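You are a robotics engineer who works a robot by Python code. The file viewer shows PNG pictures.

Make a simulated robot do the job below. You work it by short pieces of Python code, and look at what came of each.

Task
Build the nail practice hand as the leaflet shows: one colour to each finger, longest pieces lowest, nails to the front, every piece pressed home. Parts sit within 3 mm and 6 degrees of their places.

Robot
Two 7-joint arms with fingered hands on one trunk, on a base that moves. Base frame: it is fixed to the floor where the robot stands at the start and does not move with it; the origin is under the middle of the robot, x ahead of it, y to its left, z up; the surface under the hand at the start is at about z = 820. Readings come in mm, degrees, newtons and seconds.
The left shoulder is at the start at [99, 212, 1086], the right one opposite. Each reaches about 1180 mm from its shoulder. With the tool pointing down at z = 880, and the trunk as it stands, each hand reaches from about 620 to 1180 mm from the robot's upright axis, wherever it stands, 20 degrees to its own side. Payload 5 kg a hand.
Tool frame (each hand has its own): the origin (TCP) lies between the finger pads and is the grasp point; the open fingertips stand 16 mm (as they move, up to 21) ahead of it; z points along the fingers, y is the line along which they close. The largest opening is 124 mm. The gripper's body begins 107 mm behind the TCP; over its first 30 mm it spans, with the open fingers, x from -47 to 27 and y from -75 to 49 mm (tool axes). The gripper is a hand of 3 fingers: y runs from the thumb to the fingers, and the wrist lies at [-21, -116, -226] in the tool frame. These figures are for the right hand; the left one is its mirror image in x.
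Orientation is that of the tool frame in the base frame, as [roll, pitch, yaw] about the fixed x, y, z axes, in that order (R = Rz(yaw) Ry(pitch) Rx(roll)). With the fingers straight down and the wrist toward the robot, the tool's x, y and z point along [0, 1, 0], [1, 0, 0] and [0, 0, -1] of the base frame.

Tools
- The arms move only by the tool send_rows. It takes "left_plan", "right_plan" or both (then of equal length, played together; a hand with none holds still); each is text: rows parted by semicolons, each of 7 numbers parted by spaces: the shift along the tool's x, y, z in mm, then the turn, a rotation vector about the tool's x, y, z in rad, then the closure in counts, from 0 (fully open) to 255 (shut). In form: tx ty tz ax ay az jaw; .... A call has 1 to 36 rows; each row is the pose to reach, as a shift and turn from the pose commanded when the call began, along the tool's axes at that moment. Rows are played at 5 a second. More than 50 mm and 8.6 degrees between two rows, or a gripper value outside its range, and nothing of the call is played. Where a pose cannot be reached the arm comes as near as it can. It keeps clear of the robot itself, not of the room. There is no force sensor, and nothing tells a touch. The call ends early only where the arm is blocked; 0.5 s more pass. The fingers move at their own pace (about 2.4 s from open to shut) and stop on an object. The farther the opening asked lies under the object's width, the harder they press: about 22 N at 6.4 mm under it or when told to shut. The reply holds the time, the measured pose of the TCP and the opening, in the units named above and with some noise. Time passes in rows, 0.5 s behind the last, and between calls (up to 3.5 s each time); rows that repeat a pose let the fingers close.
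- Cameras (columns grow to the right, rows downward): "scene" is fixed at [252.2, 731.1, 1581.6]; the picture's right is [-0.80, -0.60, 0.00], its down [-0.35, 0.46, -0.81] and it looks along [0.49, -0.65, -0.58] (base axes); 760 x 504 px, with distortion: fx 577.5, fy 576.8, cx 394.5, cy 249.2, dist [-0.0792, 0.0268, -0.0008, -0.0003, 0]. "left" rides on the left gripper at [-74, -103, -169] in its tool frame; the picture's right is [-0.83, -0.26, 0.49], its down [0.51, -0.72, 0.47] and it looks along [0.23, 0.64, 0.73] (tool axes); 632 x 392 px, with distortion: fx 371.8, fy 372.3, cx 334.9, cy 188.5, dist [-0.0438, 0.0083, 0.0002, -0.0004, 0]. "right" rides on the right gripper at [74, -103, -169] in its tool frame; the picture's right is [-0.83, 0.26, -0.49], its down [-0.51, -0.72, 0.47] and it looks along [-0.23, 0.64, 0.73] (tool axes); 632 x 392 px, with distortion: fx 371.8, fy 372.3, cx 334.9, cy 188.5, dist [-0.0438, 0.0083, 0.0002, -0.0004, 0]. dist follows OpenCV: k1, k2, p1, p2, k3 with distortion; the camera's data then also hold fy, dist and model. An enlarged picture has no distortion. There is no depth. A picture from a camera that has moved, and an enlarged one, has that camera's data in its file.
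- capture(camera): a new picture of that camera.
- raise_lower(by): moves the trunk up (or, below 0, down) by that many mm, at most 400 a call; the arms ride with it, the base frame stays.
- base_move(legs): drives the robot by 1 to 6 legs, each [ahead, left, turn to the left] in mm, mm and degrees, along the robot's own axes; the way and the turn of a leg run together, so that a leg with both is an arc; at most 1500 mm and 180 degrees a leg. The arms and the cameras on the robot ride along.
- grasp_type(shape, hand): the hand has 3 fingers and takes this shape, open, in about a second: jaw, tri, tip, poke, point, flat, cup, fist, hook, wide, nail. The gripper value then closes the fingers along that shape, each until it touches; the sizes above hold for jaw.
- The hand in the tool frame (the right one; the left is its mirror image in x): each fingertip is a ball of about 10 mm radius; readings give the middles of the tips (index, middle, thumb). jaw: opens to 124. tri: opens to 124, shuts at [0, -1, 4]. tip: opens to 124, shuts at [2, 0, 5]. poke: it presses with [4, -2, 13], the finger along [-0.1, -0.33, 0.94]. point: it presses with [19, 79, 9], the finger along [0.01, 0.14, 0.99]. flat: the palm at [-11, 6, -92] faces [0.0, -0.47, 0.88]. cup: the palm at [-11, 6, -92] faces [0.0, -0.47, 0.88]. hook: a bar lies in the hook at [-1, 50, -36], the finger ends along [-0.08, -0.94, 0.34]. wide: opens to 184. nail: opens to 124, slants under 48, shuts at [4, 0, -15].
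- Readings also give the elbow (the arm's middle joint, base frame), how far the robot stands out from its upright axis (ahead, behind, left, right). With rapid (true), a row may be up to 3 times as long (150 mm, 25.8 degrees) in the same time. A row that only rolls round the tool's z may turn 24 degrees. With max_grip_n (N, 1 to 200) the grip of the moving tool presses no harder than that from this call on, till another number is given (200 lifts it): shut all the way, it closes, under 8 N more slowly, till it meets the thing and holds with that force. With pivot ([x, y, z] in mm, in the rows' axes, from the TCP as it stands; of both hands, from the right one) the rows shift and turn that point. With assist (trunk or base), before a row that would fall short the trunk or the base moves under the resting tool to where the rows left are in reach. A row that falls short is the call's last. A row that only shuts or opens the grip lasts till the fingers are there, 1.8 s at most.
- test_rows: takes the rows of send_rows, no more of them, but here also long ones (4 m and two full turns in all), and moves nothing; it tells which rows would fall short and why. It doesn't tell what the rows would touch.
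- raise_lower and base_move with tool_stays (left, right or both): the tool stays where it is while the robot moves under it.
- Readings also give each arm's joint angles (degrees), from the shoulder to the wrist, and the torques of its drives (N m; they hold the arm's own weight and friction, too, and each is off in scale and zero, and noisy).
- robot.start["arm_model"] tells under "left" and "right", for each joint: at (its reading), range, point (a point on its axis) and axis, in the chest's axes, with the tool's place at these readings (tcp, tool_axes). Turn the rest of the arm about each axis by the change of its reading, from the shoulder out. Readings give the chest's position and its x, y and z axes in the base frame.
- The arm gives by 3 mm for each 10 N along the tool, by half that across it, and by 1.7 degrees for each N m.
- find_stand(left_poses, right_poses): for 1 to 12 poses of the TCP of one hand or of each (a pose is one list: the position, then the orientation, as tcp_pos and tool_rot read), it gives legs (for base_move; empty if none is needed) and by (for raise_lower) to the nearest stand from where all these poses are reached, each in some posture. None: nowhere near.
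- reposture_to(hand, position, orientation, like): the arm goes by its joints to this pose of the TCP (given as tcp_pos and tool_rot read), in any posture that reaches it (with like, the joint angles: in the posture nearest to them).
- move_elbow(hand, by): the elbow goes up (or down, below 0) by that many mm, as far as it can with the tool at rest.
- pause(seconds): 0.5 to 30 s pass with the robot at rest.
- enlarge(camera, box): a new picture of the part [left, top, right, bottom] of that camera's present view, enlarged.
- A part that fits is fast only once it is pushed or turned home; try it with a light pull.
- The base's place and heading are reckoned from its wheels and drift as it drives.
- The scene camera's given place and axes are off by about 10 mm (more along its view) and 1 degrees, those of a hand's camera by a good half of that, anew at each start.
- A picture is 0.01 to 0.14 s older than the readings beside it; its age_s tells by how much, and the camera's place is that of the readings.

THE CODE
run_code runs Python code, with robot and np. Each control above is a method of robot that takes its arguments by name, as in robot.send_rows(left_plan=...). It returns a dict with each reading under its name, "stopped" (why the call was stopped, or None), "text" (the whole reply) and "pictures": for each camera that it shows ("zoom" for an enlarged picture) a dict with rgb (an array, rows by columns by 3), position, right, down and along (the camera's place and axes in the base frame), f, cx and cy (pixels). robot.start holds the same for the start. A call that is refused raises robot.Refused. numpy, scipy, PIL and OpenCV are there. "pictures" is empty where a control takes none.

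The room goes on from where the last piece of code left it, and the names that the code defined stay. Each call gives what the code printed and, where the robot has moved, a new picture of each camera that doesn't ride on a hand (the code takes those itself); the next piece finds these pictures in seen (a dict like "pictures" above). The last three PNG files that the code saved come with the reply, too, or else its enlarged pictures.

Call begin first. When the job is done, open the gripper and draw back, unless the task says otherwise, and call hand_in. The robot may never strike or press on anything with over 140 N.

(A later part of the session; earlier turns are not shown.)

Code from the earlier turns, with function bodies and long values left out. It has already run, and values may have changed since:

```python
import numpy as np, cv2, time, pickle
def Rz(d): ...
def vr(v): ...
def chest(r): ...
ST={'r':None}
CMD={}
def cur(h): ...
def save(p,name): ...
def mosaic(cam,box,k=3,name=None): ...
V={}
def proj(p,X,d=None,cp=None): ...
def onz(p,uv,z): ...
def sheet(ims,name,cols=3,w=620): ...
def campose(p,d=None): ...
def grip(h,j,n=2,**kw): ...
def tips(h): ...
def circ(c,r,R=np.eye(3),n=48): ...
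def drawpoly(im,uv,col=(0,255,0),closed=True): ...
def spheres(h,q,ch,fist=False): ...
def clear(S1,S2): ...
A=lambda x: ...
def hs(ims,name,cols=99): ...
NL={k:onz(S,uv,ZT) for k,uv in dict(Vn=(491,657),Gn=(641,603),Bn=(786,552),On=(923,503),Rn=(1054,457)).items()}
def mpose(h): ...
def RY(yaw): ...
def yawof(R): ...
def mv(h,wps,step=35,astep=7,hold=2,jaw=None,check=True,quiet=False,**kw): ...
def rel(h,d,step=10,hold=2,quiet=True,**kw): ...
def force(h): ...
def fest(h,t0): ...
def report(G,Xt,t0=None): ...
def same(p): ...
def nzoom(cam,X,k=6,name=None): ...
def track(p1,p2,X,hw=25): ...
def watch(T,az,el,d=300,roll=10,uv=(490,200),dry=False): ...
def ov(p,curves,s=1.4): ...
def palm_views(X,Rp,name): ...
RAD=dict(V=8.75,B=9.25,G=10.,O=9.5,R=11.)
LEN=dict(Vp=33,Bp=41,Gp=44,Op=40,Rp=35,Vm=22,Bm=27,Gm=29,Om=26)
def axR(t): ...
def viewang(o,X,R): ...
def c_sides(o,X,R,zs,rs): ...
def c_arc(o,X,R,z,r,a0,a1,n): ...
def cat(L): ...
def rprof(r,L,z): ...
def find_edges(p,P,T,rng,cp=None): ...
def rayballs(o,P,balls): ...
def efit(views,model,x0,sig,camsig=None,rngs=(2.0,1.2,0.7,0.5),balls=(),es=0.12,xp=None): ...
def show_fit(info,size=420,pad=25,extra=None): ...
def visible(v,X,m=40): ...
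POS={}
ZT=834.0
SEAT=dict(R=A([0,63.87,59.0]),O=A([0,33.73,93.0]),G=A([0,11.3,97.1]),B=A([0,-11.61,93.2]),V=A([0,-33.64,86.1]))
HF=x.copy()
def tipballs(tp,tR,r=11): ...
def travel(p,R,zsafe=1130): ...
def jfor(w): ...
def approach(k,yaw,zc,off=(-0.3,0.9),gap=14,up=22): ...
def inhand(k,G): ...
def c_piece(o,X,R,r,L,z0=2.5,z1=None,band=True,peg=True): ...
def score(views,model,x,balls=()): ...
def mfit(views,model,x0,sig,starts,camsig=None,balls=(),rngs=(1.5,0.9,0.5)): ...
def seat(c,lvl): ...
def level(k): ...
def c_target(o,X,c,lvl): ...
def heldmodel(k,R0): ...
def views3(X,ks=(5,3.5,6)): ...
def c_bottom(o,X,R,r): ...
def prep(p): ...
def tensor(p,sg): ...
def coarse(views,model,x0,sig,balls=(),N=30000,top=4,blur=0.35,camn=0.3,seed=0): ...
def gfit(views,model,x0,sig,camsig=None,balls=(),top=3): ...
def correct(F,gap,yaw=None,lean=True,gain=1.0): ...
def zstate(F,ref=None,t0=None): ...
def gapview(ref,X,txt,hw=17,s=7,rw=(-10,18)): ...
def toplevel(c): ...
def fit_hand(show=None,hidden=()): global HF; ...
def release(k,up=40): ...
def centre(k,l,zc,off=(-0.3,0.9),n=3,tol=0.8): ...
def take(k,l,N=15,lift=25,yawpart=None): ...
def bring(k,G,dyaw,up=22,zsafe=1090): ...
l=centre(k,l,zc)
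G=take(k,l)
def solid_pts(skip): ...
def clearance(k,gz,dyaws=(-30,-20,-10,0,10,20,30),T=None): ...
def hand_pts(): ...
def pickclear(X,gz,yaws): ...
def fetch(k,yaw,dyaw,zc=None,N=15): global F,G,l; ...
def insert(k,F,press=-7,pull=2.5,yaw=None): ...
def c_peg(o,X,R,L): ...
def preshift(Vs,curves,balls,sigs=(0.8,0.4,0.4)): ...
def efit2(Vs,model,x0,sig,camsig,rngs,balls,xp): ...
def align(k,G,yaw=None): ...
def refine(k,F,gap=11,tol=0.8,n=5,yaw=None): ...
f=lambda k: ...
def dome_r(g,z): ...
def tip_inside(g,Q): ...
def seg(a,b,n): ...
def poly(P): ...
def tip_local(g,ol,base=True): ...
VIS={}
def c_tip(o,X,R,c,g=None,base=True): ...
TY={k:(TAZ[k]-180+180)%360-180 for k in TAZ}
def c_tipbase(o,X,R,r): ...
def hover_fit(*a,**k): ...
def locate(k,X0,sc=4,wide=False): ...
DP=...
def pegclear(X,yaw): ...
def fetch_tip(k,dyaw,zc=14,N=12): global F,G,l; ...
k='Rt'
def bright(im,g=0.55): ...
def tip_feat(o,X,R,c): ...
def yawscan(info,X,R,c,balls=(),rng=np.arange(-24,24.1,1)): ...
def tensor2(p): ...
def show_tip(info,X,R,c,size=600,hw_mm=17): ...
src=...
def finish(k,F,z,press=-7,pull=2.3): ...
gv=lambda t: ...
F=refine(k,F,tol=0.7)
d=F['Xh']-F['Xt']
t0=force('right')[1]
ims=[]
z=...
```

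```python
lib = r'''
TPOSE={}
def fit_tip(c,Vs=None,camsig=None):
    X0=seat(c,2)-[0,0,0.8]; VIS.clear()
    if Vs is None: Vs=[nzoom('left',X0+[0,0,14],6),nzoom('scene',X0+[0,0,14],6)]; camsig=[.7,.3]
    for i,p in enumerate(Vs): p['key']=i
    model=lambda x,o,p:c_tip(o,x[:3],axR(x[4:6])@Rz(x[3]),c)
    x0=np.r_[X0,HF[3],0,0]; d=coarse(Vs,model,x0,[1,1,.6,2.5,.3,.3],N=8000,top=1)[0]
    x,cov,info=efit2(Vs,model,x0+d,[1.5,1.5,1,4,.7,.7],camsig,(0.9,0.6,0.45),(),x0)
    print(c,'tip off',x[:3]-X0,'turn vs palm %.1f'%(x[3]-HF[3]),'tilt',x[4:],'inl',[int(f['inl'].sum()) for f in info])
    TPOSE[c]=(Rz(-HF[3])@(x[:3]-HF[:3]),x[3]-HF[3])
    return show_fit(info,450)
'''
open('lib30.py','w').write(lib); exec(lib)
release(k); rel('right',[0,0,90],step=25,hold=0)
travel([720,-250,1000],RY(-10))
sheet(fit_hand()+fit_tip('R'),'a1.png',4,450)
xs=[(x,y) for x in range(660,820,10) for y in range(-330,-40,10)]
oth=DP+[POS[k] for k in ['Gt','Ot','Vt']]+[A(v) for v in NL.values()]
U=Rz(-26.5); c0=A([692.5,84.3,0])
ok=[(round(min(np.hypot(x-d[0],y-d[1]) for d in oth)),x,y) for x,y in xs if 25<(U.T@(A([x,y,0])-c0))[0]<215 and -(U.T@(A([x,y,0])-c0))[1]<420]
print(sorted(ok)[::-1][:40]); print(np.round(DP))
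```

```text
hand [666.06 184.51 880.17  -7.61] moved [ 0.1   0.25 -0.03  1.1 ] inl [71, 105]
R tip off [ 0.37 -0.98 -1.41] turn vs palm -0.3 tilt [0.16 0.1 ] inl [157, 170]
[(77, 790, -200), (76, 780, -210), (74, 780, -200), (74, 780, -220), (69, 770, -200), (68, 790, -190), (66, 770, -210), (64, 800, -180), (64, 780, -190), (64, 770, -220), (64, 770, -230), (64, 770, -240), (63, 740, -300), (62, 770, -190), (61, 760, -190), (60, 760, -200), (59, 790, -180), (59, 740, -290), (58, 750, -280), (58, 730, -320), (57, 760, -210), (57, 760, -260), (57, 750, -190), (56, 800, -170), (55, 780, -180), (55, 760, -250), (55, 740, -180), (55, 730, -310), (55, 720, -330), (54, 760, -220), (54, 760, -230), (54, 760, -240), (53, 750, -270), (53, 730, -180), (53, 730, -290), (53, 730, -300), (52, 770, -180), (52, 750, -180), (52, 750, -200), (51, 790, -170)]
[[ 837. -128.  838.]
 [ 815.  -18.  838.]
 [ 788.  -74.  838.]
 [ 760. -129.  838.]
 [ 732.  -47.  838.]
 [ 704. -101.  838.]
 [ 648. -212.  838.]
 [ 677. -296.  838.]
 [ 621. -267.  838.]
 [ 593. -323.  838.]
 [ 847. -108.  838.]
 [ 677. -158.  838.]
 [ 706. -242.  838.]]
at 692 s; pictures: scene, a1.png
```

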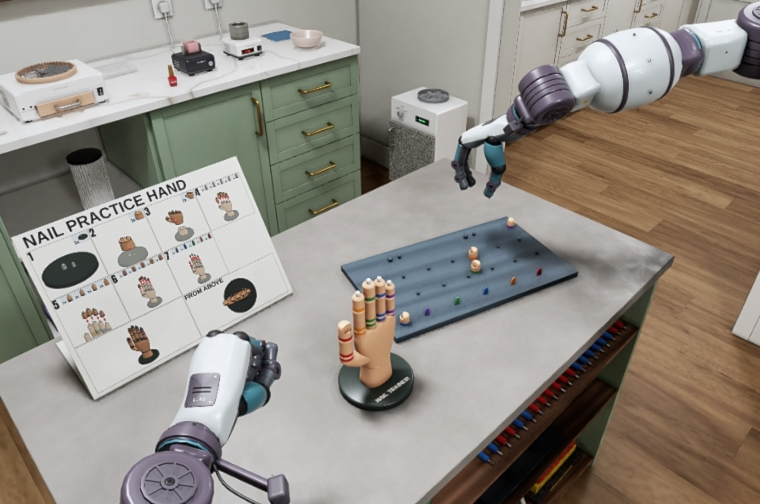

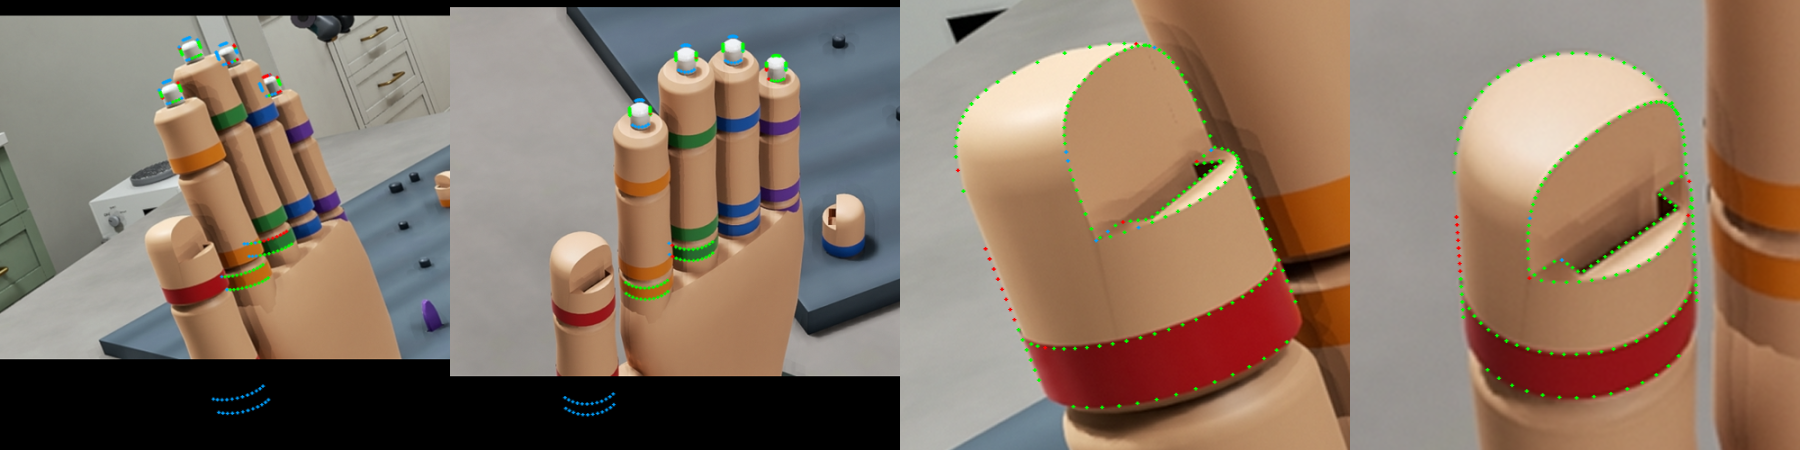

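```python
lib = r'''
def seat(c,lvl):
    ks=[c+s for s in 'pm'[:lvl] if c+s in LEN]; z=sum(LEN[k]-0.5 for k in ks)-0.6
    return HF[:3]+Rz(HF[3])@SEAT[c]+[0,0,z]
def shift_tip(k,y0,spot,y1,zc=14.3):
    l,ims=approach(k,y0,zc,gap=12); l=centre(k,l,zc)
    if np.linalg.norm(l[:2]-[-0.3,0.9])>2: raise RuntimeError('not centred')
    w=grip('right',255,4,max_grip_n=10); tp,tR=mpose('right'); zt=tp[2]; print('width',w,tips('right').tolist())
    rel('right',[0,0,10],step=4,hold=0); rel('right',[0,0,40],step=12)
    p0=CMD['right'][0]; tgt=A([spot[0],spot[1],zt])
    mv('right',[([p0[0],p0[1],930],None),([spot[0],spot[1],930],RY(y1))],quiet=True,hold=0)
    mv('right',[(tgt+[0,0,8],None)],step=12,quiet=True,hold=3)
    e=mpose('right')[0][2]-CMD['right'][0][2]
    mv('right',[(tgt+[0,0,-e*0.6-1.3],None)],step=2,quiet=True,hold=3,check=False)
    tp,tR=mpose('right'); print('set down at',tp[2]-zt,'cmd',CMD['right'][0][2]-zt,'width',ST['r']['right_grip_width'])
    grip('right',jfor(2*RAD[k[0]]+14),4); rel('right',[0,0,22],step=6,hold=2)
    POS[k]=A([*(tp+tR@[-0.3,1.5,0])[:2],ZT]); TY[k]+=y1-y0
    x,tp,tR,info=locate(k,POS[k],wide=True)
    return ims[1:]+show_fit(info,400)
'''
open('lib31.py','w').write(lib); exec(lib)
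src=src.replace('seat(c,lvl)-[0,0,0.7]','seat(c,lvl)'); exec(src)
exec(open('lib30.py').read().replace('TPOSE={}','').replace('-[0,0,0.8]','-[0,0,0.5]'))
ims=shift_tip('Vt',-10,(745,-292),-65); sheet(ims,'a1.png',2,400); print(TY)
```

```text
seen [ 1.25 -0.48  0.  ] arm err [-2.21  0.98  1.11] inl 114
in tool [ 0.75 -0.21 18.33] want (-0.3, 0.9) 18.5 inl 137
in tool [-1.12  0.4  19.7 ]
in tool [-0.35  0.85 18.41]
width 8.4 [[12.6, 14.1, 5.4], [-13.0, 14.6, 5.4], [1.2, -12.3, 3.4]]
set down at 0.09425555600489588 cmd -1.8195352550928874 width 8.3
located [ 745.37 -293.19  834.     -8.68] 149
{'Bt': np.float64(-145.53964586783007), 'Gt': np.float64(-103.14424088090549), 'Ot': np.float64(-130.5754462252882), 'Rt': np.float64(-84.52564848301272), 'Vt': np.float64(-8.676331960714318)}
at 714 s; pictures: scene, a1.png
```

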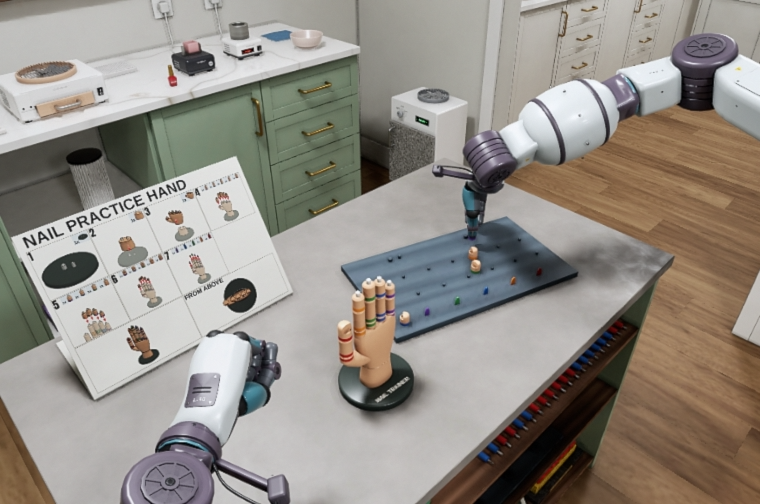

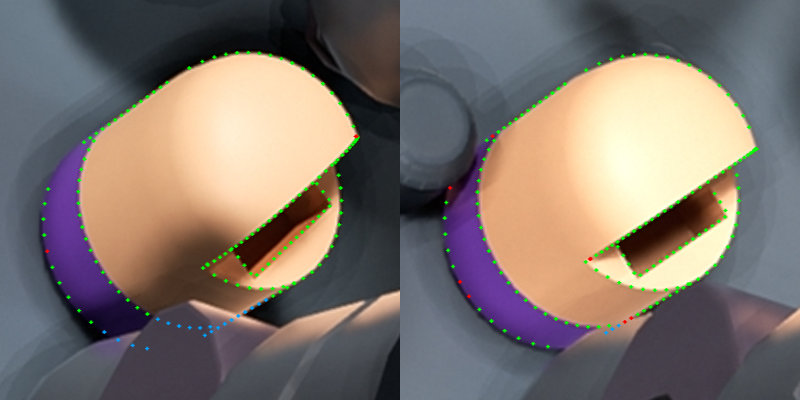

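```python
rel('right',[0,0,80],step=25,hold=0); mv('right',[([620,-430,1030],RY(-30))],quiet=True)
V['s2']=mosaic('scene',[335,205,585,345],5); im=V['s2']['rgb'].copy()
for d in DP: drawpoly(im,proj(V['s2'],circ(d,6)))
save(im,'a1.png')
```

```text
at 717 s; pictures: scene, a1.png
```

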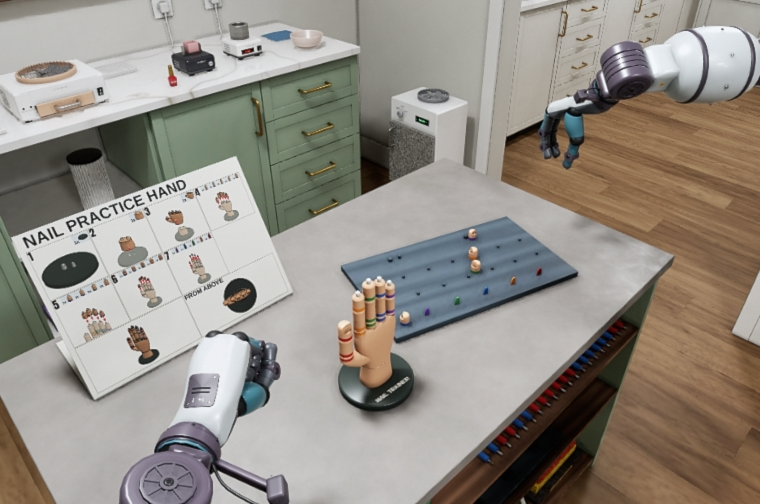

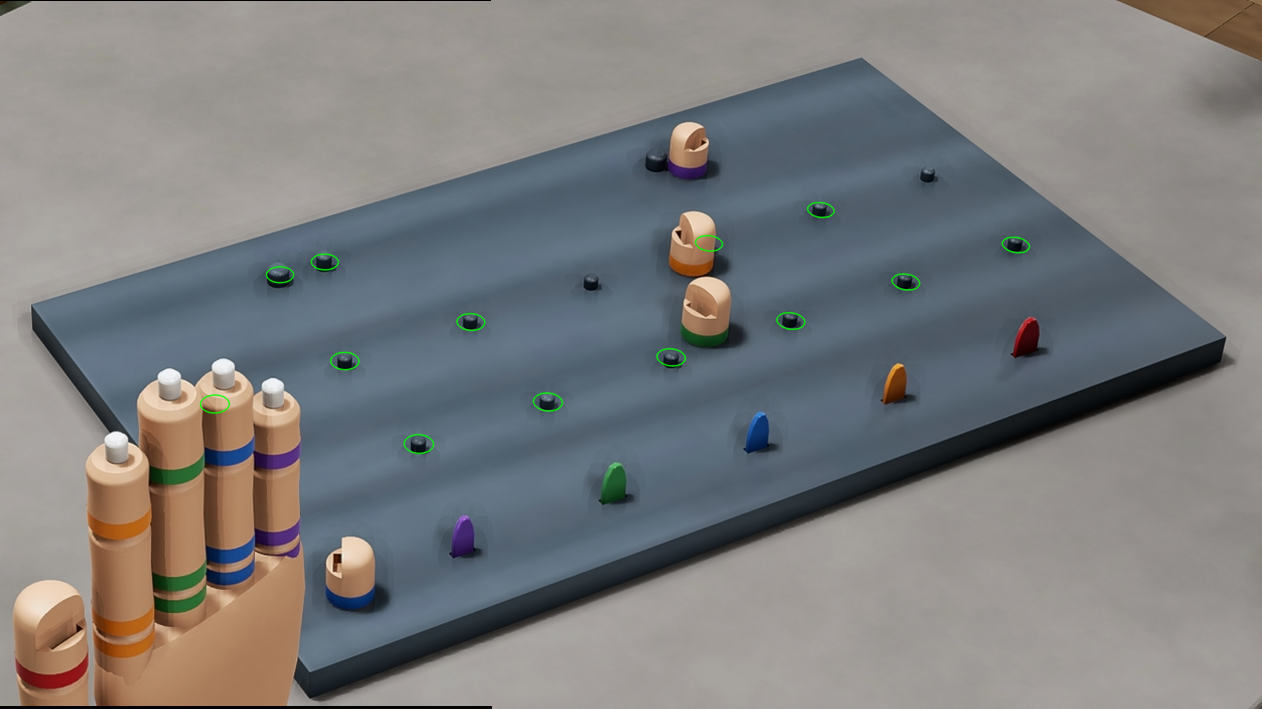

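```python
DP+=[onz(V['s2'],uv,838) for uv in [(656,159),(591,282),(927,174)]]; DP.append(DP[-3]+Rz(-26.5)@[0,-23,0]); print(np.round(DP[-4:]))
print({y:pegclear(POS['Vt'],y) for y in (-90,-80,-70,-65,-60)})
SPOT=(786,-205); print(min(np.hypot(SPOT[0]-d[0],SPOT[1]-d[1]) for d in DP))
ims=shift_tip('Vt',-72,SPOT,-60); sheet(ims,'a1.png',2,400); print(TY)
```

```text
[[ 759. -287.  838.]
 [ 733. -185.  838.]
 [ 650. -351.  838.]
 [ 749. -308.  838.]]
{-90: np.float64(9.2), -80: np.float64(11.8), -70: np.float64(10.4), -65: np.float64(9.1), -60: np.float64(7.8)}
56.795488687853904
seen [-0.35 -1.32  0.  ] arm err [-0.53  1.98 -0.83] inl 126
in tool [-0.46  1.31 20.17] want (-0.3, 0.9) 18.5 inl 145
in tool [-0.41  1.19 19.09]
width 8.5 [[11.9, 15.4, 5.2], [-13.0, 13.8, 4.9], [1.4, -13.7, 4.1]]
set down at -1.355949810478819 cmd -1.6534133782924982 width 8.1
located [ 786.   -207.15  834.     -3.4 ] 124
{'Bt': np.float64(-145.53964586783007), 'Gt': np.float64(-103.14424088090549), 'Ot': np.float64(-130.5754462252882), 'Rt': np.float64(-84.52564848301272), 'Vt': np.float64(-3.3986483918985995)}
at 738 s; pictures: scene, a1.png
```

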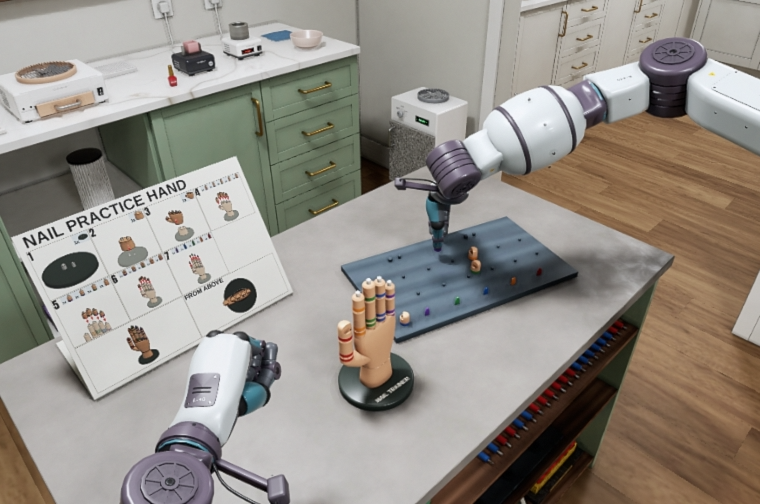

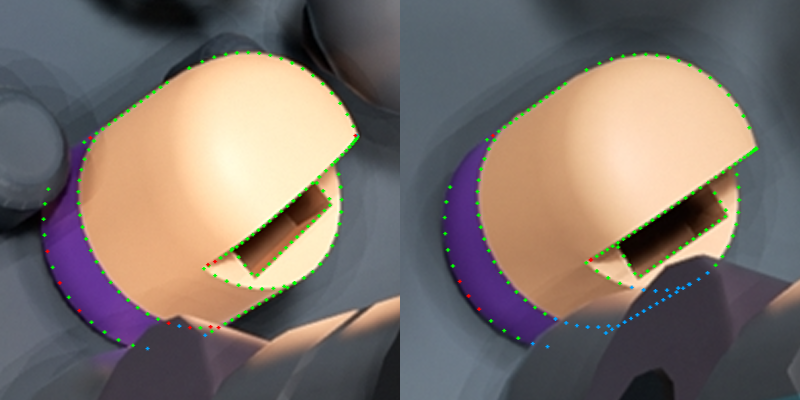

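```python
lib = r'''
def grab_tip(k,dyaw,zc=14,N=12):
    global l,G
    l,ims=approach(k,TY[k]+dyaw,zc,gap=13)
    l=centre(k,l,zc)
    if np.linalg.norm(l[:2]-[-0.3,0.9])>2: raise RuntimeError('not centred')
    x,tp,tR,info=locate(k,POS[k],wide=True)
    G=take(k,l,N,yawpart=TY[k]); G['p']=G['p']+[0,1.5,0.5]
    G=tip_inhand(k,G)
def tip_inhand(k,G):
    tp,tR=mpose('right'); X0=tp+tR@G['p']; R0=tR@G['R']; B=tipballs(tp,tR,9); VIS.clear()
    Vs=[nzoom('right',X0+[0,0,12],4.5),nzoom('scene',X0+[0,0,12],6)]
    x,cov,info=gfit(Vs,heldmodel(k,R0),np.r_[X0,0,0,0],[1.5,1.5,1.2,3,3,5],[.3,.5],B,top=4)
    Rh=axR(x[3:5])@R0@Rz(x[5]); print('in hand: shift',x[:3]-X0,'tilt',x[3:5],'roll %.1f'%x[5],'+-%.1f'%np.sqrt(cov[5,5]),[int(f['inl'].sum()) for f in info])
    sheet(show_tip(info,x[:3],Rh,k[0],480),'a3.png',4,480)
    return dict(p=tR.T@(x[:3]-tp),R=tR.T@Rh)
def bring_tip(k,G):
    Xt=seat(k[0],2); Rt=Rz(HF[3])@G['R'].T
    print('hand yaw vs palm %.1f'%(yawof(Rt)-HF[3]))
    travel(Xt+[0,0,23]-Rt@G['p'],Rt,1150)
'''
open('lib32.py','w').write(lib); exec(lib)
k='Vt'; watch(seat('V',2)+[0,10,5],126,7,320,20)
grab_tip(k,-26)
```

```text
seen [0.87 0.02 0.  ] arm err [-1.27  0.71 -1.38] inl 141
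in tool [-0.38  1.01 18.96] want (-0.3, 0.9) 18.2 inl 167
located [ 786.4  -207.38  834.     -3.38] 166
width 7.1 [[11.2, 10.9, 4.8], [-13.2, 12.8, 4.5], [0.3, -14.4, 3.0]]
width 7.2
in hand: shift [-0.25 -0.89  0.28] tilt [1.4  4.12] roll 0.9 +-0.6 [63, 35]
at 750 s; pictures: scene, a3.png
```

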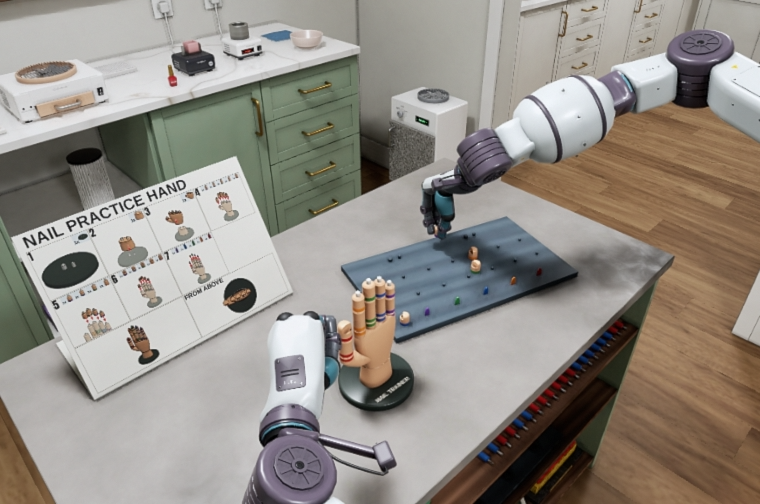

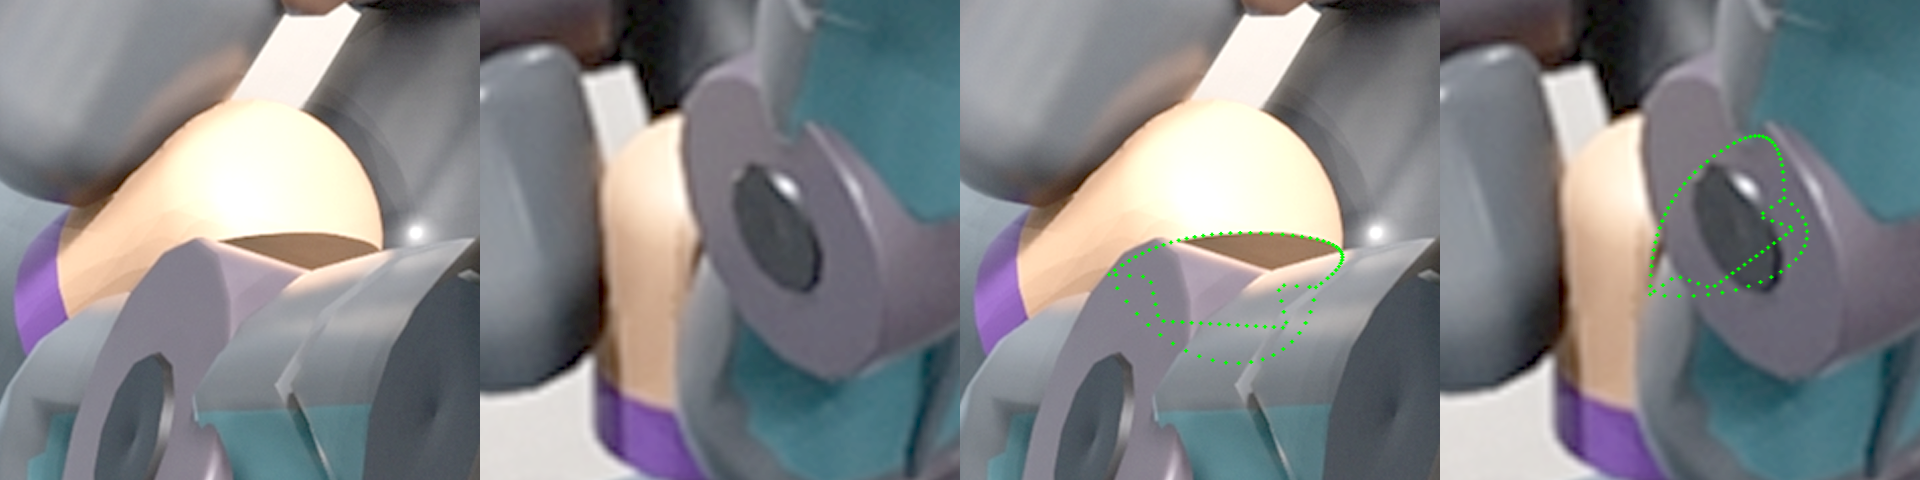

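```python
lib = r'''
def leftclear():
    P=hand_pts(); S=spheres('left',ST['r']['left_joint angles'],chest(ST['r']),True)
    return round(min(np.linalg.norm(P-c,axis=1).min()-r for c,r in S)), round(clear(S,spheres('right',ST['r']['right_joint angles'],chest(ST['r']))))
def inspect_tip(k,G,yaw=22,move=True):
    if move:
        X=seat(k[0],2); X[2]=max(X[2]+40,1085); R=RY(yaw); travel(X-R@G['p'],R,1150)
    tp,tR=mpose('right'); X0=tp+tR@G['p']; R0=tR@G['R']; B=tipballs(tp,tR,9); VIS.clear()
    Vs=[nzoom('left',X0+[0,0,12],6),nzoom('right',X0+[0,0,12],4.5),nzoom('scene',X0+[0,0,12],6)]
    for i,p in enumerate(Vs): p['key']=i
    hm=heldmodel(k,R0); x0=np.r_[X0,0,0,0]
    x,cov,info=gfit(Vs,hm,x0,[1.2,1.2,1.2,2.5,2.5,2.5],[.8,.3,.5],B,top=3)
    x,cov,info=efit2(Vs,hm,x,[2,2,2,4,4,4],[.8,.3,.5],(0.7,0.45),B,x0)
    Rh=axR(x[3:5])@R0@Rz(x[5]); print('in hand: shift',x[:3]-X0,'tilt',x[3:5],'roll %.1f'%x[5],'+-%.1f'%np.sqrt(cov[5,5]),[int(f['inl'].sum()) for f in info],'clear',leftclear())
    sheet(show_tip(info,x[:3],Rh,k[0],480),'a3.png',3,480)
    tp2=tp+(info[1]['cp'][0]-campose(Vs[1])[0])
    return dict(p=tR.T@(x[:3]-tp2),R=tR.T@Rh)
'''
open('lib33.py','w').write(lib); exec(lib)
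print(leftclear(),cur('left')[0])
fit_hand()
G=inspect_tip(k,G)
```

```text
(66, 376) [ 662.1  320.7 1029. ]
hand [665.99 184.63 880.22  -7.56] moved [-0.07  0.12  0.02  0.04] inl [52, 107]
in hand: shift [0.28 0.13 0.28] tilt [ 2.23 -0.57] roll 0.8 +-0.5 [60, 68, 73] clear (66, 117)
at 756 s; pictures: scene, a3.png
```

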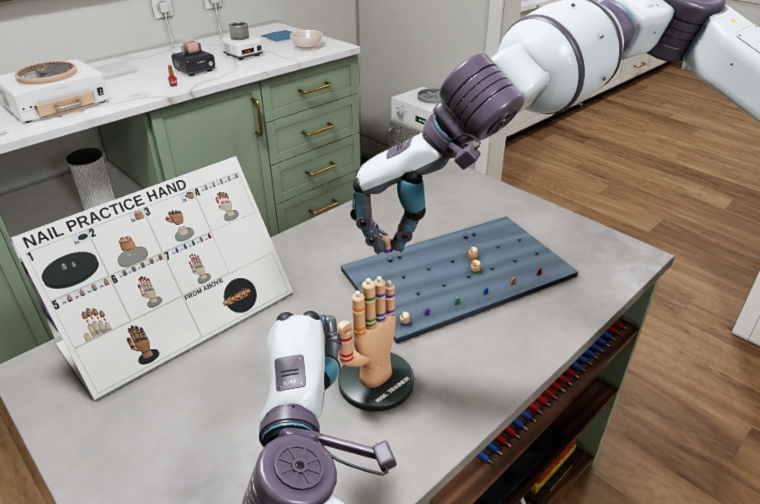

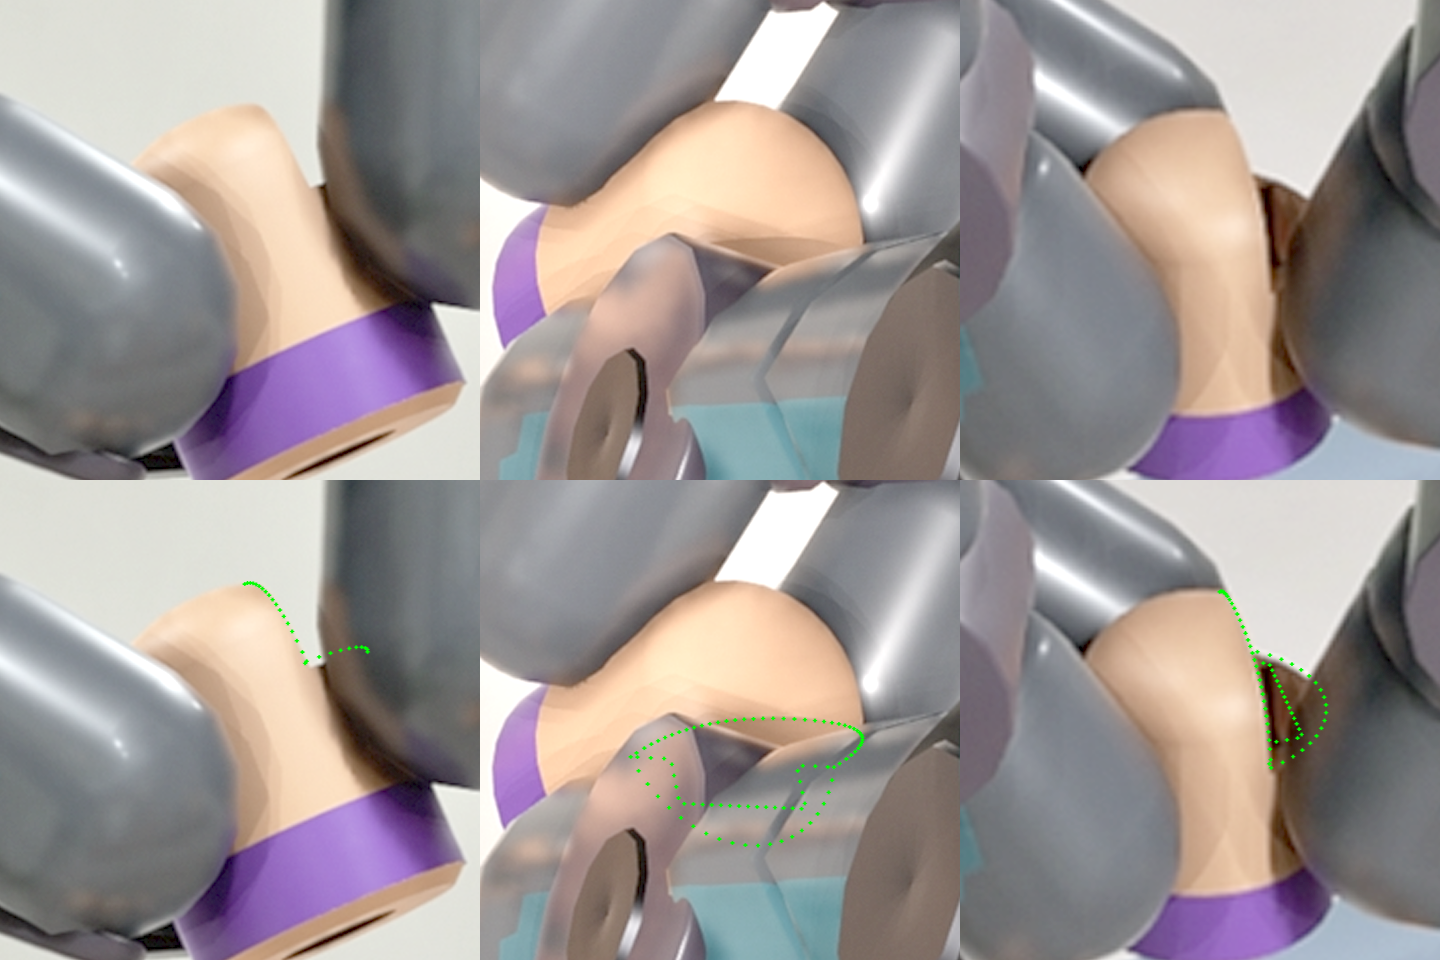

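```python
src2=src.replace('def _hf(k,G,wide=False,Xt0=None):','def _hf(k,G,wide=False,Xt0=None):\n    if GFIX is not None: G=GFIX; wide=False').replace('[2,2,2,4,4,1.5][:n]','([2,2,2,4,4,1.5] if GFIX is None else [.7,.7,.7,.35,.35,.25])[:n]').replace('coarse(Vs,hm,xh,[.5]*n','coarse(Vs,hm,xh,[.6,.6,.6,.3,.3,.2][:n]').replace('coarse(Vs,hm,xh,[.6]*n','coarse(Vs,hm,xh,[.6,.6,.6,.3,.3,.2][:n]').replace('[.8,.8,.8,.6,.6,.6]','[.8,.8,.8,.3,.3,.2]')
exec(src2); GFIX=G
def bring_tip(k,G):
    Xt=seat(k[0],2); Rt=Rz(HF[3])@G['R'].T
    print('hand yaw vs palm %.1f'%(yawof(Rt)-HF[3]))
    p=Xt+[0,0,23]-Rt@G['p']; z=max(CMD['right'][0][2],p[2]+15)
    mv('right',[([p[0],p[1],z],Rt)],quiet=True,hold=0); mv('right',[(p,Rt)],step=10,quiet=True,hold=3)
bring_tip(k,G); F=align(k,G,yaw=HF[3])
```

```text
hand yaw vs palm -27.7
rel [-0.96  1.13 22.08] +- [0.14 0.18 0.15] lean [0.27 0.25] yaw -7.2 target off [ 0.16 -0.54  0.05] G [-0.78  2.11 17.68] inl [84, 99, 67]
rel [ 0.69  0.21 13.81] +- [0.16 0.2  0.12] lean [-0.14 -0.06] yaw -8.1 target off [-0.16 -0.25  0.1 ] G [-0.9   2.43 18.03] inl [71, 78, 52]
at 762 s; pictures: scene, a1.png
```

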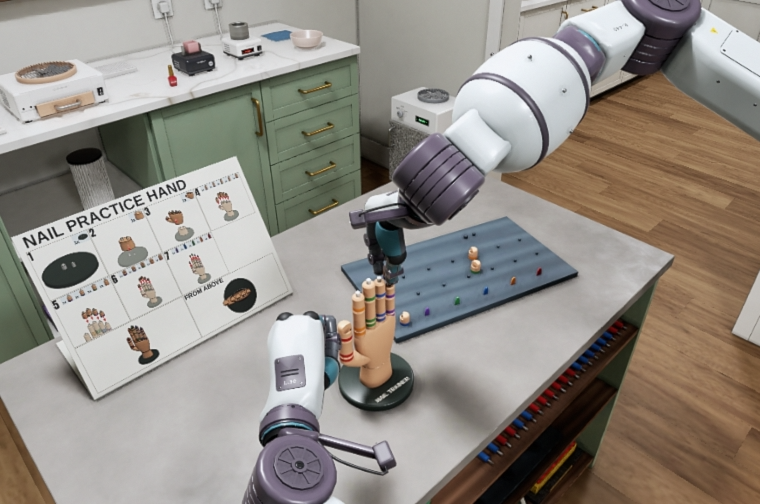

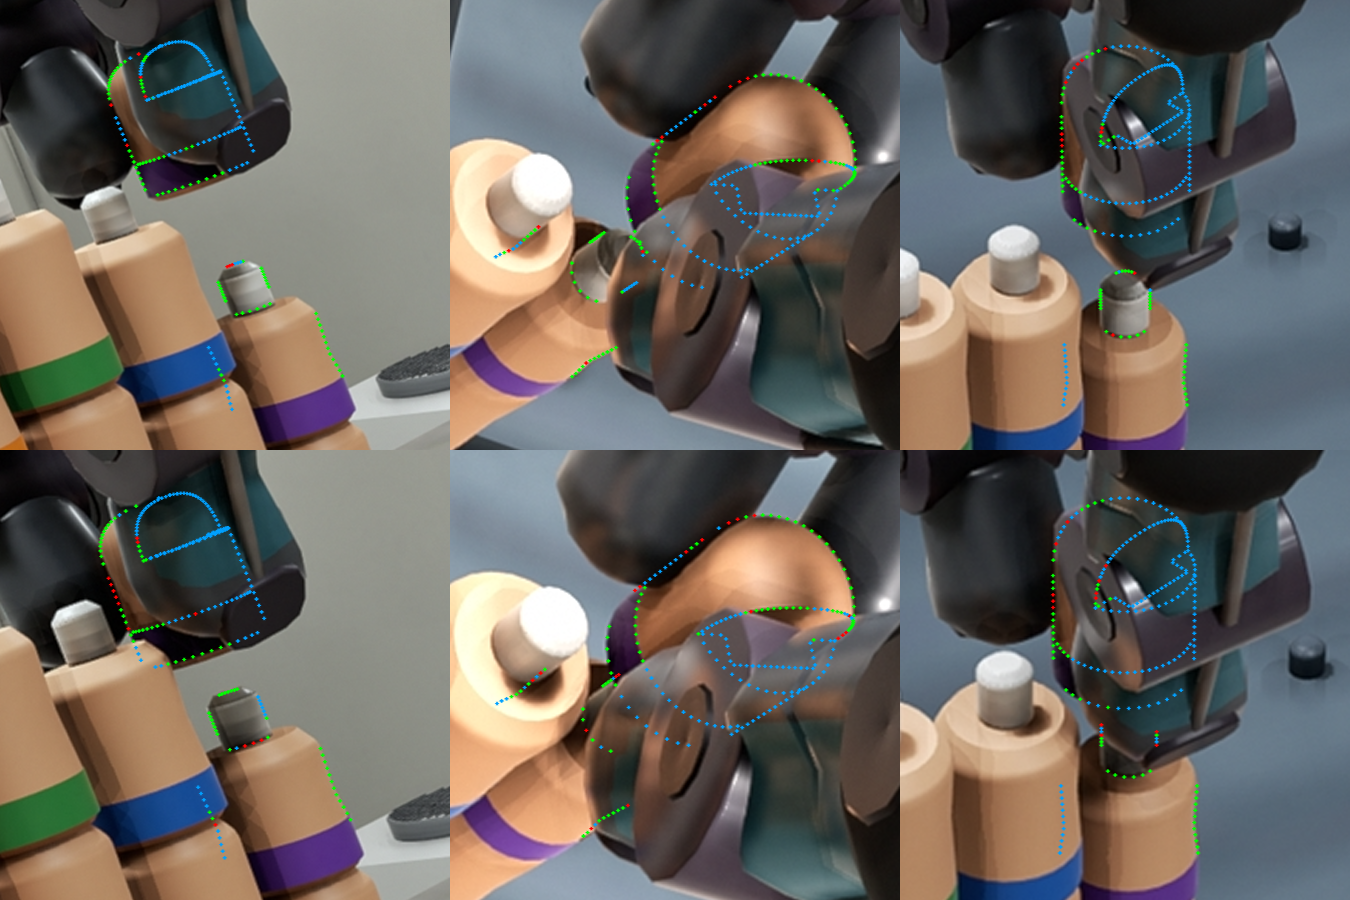

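```python
lib = r'''
def insert_tip(k,F,press=-9,pull=2.3):
    d=F['Xh']-F['Xt']
    if np.linalg.norm(d[:2])>1.2: print('not aligned'); return False
    rel('right',[-0.5*d[0],-0.5*d[1],min(0,9.0-d[2])],step=1.5); t0=force('right')[1]; zstate(F,None,t0)
    ref=nzoom('left',F['Xt']+[0,0,4],6); gv=lambda t:bright(gapview(ref,F['Xt'],t,s=6),0.75); ims=[gv('9')]; z=9.0
    for dz in [-3,-3,-3,-3,-3,press+6]:
        rel('right',[0,0,dz],step=1.2,hold=3); z+=dz; Xb=zstate(F,None,t0); ims.append(gv('%g'%z))
        if (z<=0 and Xb[2]>5.2) or (z<=-6 and Xb[2]>3):
            print('BLOCKED at cmd',z); hs(ims,'a2.png'); return False
    rel('right',[0,0,-press],step=1.5); Xb=zstate(F,None,t0)
    rel('right',[0,0,pull],step=1); Xb=zstate(F,None,t0); ims.append(gv('pull'))
    rel('right',[0,0,-pull-1.0],step=1); zstate(F,None,t0); ims.append(gv('down'))
    hs(ims,'a2.png'); return True
'''
open('lib34.py','w').write(lib); exec(lib)
ok=insert_tip(k,F)
```

```text
cmd [ 0.7  -0.03  9.09] meas [0.76 0.27 8.74] F [-0. -0. -0.]
cmd [ 0.7  -0.03  6.09] meas [-1.36 -0.71  6.17] F [ 1.1 -0.5  3.5]
cmd [ 0.7  -0.03  3.09] meas [-0.36  0.46  4.56] F [ 0.9 -0.5  4.4]
cmd [ 0.7  -0.03  0.09] meas [-0.37  0.21  3.93] F [ 2.5 -0.7  5.3]
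cmd [ 0.7  -0.03 -2.91] meas [-0.3  -0.2   2.36] F [ 2.2 -1.6  9.3]
cmd [ 0.7  -0.03 -5.91] meas [-0.46  0.16 -1.61] F [ 2.5 -1.5  8.3]
cmd [ 0.7  -0.03 -8.91] meas [-0.21 -0.26 -1.87] F [ 4.3 -1.5 11.7]
cmd [ 0.7  -0.03  0.09] meas [-0.7   0.09  0.34] F [-1.1 -0.8  2.3]
cmd [ 0.7  -0.03  2.39] meas [0.08 1.22 0.69] F [-1.7  0.2 -0.3]
cmd [ 0.7  -0.03 -0.91] meas [ 0.85  0.65 -0.56] F [-1.  -0.4  1.3]
at 776 s; pictures: scene, a2.png
```

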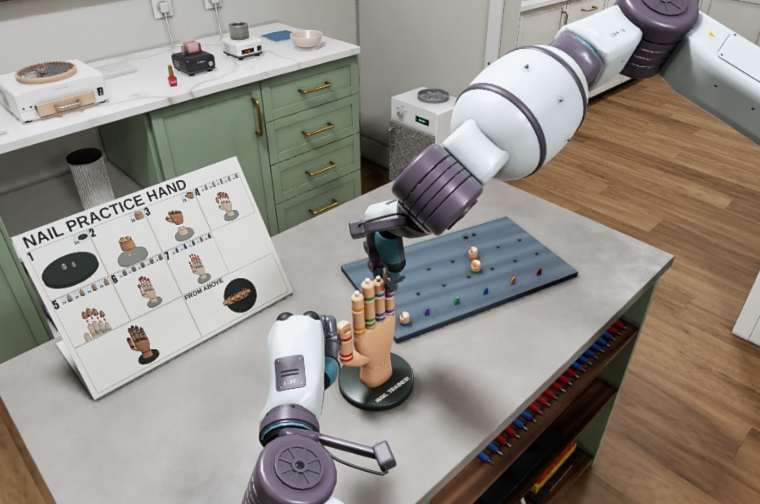

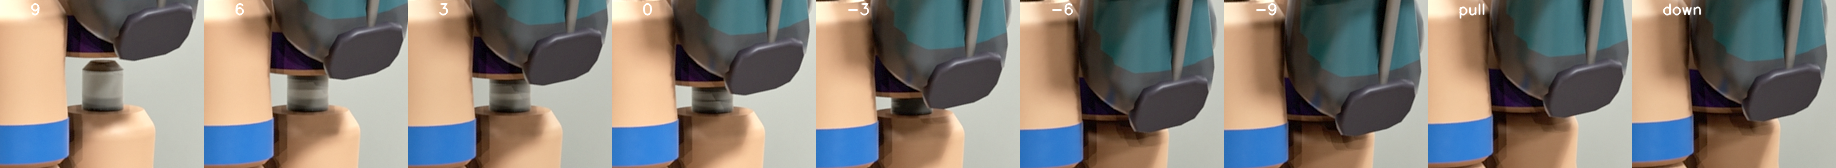

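```python
release(k); GFIX=None
print(pickclear(POS['Bt'],18,[10,20,30]),{y:pegclear(POS['Bt'],y) for y in (10,20,30)},pickclear(A([*SPOT,ZT]),18,[-90,-80,10,20]))
mv('right',[([CMD['right'][0][0],CMD['right'][0][1],1150],None),([700,30,1150],RY(20))],quiet=True)
ims=shift_tip('Bt',20,SPOT,15); print(TY)
sheet(ims+[cv2.resize(i,(400,400)) for i in fit_hand()[1:]+fit_tip('V')],'a1.png',5,400)
```

```text
{10: (51, 41, 0), 20: (55, 41, 0), 30: (56, 40, 0)} {10: np.float64(79.4), 20: np.float64(81.7), 30: np.float64(84.3)} {-90: (196, 13, 0), -80: (194, 16, 0), 10: (265, 37, 0), 20: (285, 23, 0)}
seen [ 0.26 -0.31  0.  ] arm err [-2.  -0.3  1.1] inl 91
in tool [-1.22 -1.27 17.1 ] want (-0.3, 0.9) 18.5 inl 93
in tool [-0.23  0.14 19.16]
width 8.5 [[12.5, 11.8, 4.6], [-12.1, 10.6, 5.0], [1.0, -17.2, 2.8]]
set down at -0.8096578871233078 cmd -1.1395908739373226 width 7.1
located [ 784.82 -203.64  834.   -151.45] 104
{'Bt': np.float64(-151.45089979717326), 'Gt': np.float64(-103.14424088090549), 'Ot': np.float64(-130.5754462252882), 'Rt': np.float64(-84.52564848301272), 'Vt': np.float64(-3.3773894532992315)}
hand [665.8  183.99 880.23  -7.47] moved [-0.19 -0.64  0.03  0.09] inl [97, 100]
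V tip off [ 0.68 -0.97  0.1 ] turn vs palm -0.8 tilt [ 0.14 -0.49] inl [120, 162]
at 804 s; pictures: scene, a1.png
```

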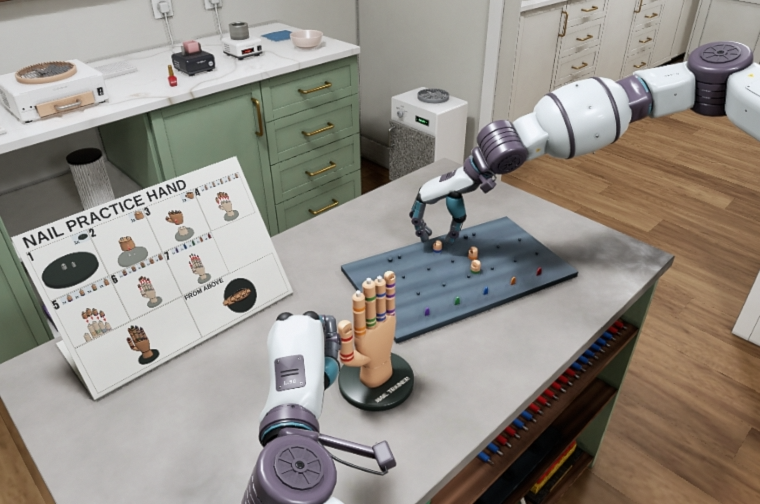

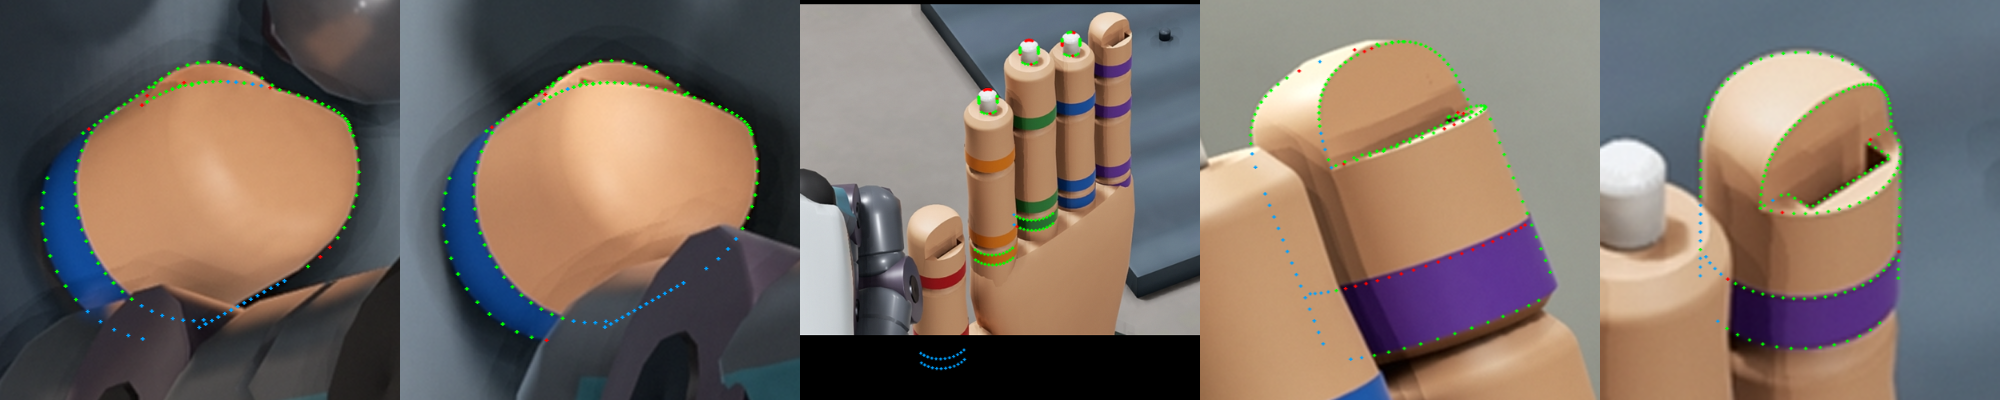

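```python
k='Bt'
ims=shift_tip(k,-88,SPOT,17); print(TY[k])
cl=clearance(k,18,(-30,-25,-20,-15,-10,0)); print(cl)
sheet(ims,'a1.png',2,400)
```

```text
seen [-1.    0.56  0.  ] arm err [-1.16  1.61  1.6 ] inl 157
in tool [-1.05  0.74 17.06] want (-0.3, 0.9) 18.5 inl 165
width 6.4 [[12.7, 9.8, 4.9], [-12.3, 14.1, 4.4], [0.5, -16.0, 4.1]]
set down at 0.25118754985533087 cmd -1.57999552395529 width 5.2
located [ 788.62 -204.44  834.    -48.67] 149
-48.6705599543021
{-30: 1.8, -25: 2.3, -20: 3.1, -15: 2.5, -10: 1.4, 0: -0.7}
at 828 s; pictures: scene, a1.png
```

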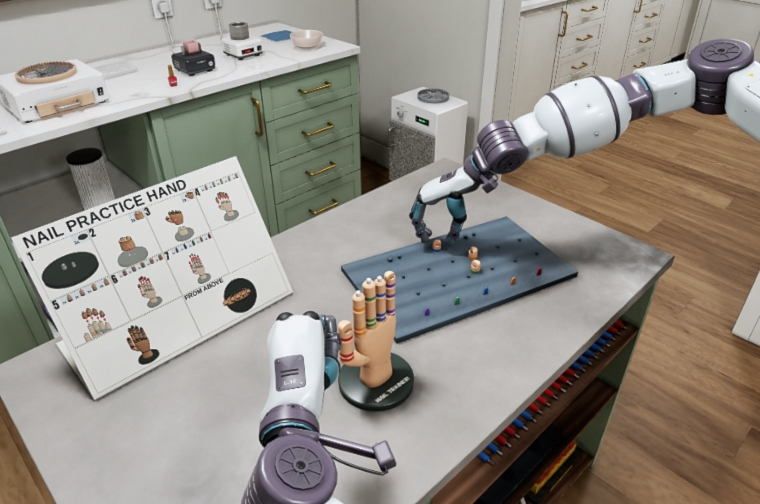

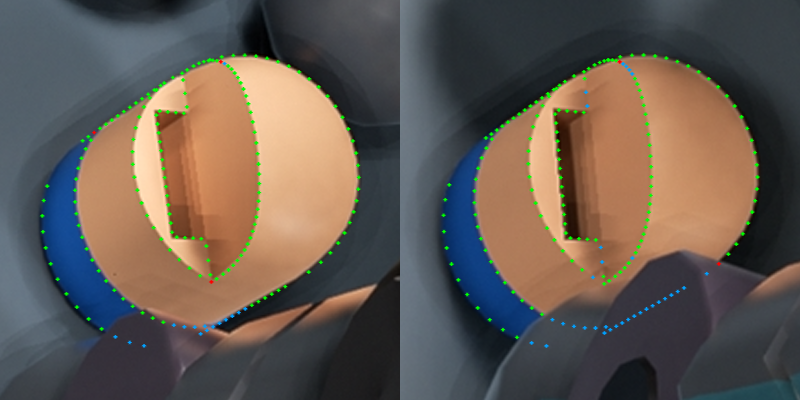

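```python
watch(seat('B',2)+[0,10,8],120,8,320,20)
grab_tip(k,-17); fit_hand()
G=inspect_tip(k,G); GFIX=G
bring_tip(k,G); F=align(k,G,yaw=HF[3])
```

```text
seen [-1.61 -1.98  0.  ] arm err [1.17 3.01 1.9 ] inl 135
in tool [ 0.32  0.2  16.51] want (-0.3, 0.9) 18.2 inl 173
in tool [-0.89  0.61 18.05]
located [ 787.06 -205.68  834.    -48.7 ] 167
width 8.9 [[13.9, 14.0, 5.3], [-12.0, 15.4, 5.6], [-0.1, -14.3, 3.0]]
width 8.9
in hand: shift [ 0.57 -0.27  0.73] tilt [ 3.59 -0.2 ] roll -5.5 +-0.6 [76, 31]
hand [665.75 184.12 880.26  -7.54] moved [-0.05  0.13  0.06 -0.07] inl [105, 98]
in hand: shift [ 1.92 -0.96  0.08] tilt [-0.23 -1.53] roll 1.4 +-0.3 [69, 78, 106] clear (94, 107)
hand yaw vs palm -12.9
rel [-1.44  3.76 24.17] +- [0.13 0.16 0.12] lean [0.06 0.01] yaw -7.6 target off [ 0.66 -0.97 -0.67] G [-0.55  2.37 17.31] inl [99, 91, 91]
rel [ 0.39 -0.03 12.93] +- [0.14 0.17 0.11] lean [-0.06  0.08] yaw -7.8 target off [-0.03 -0.12  0.09] G [-1.05  2.8  18.25] inl [118, 96, 84]
at 853 s; pictures: scene, a3.png, a1.png
```

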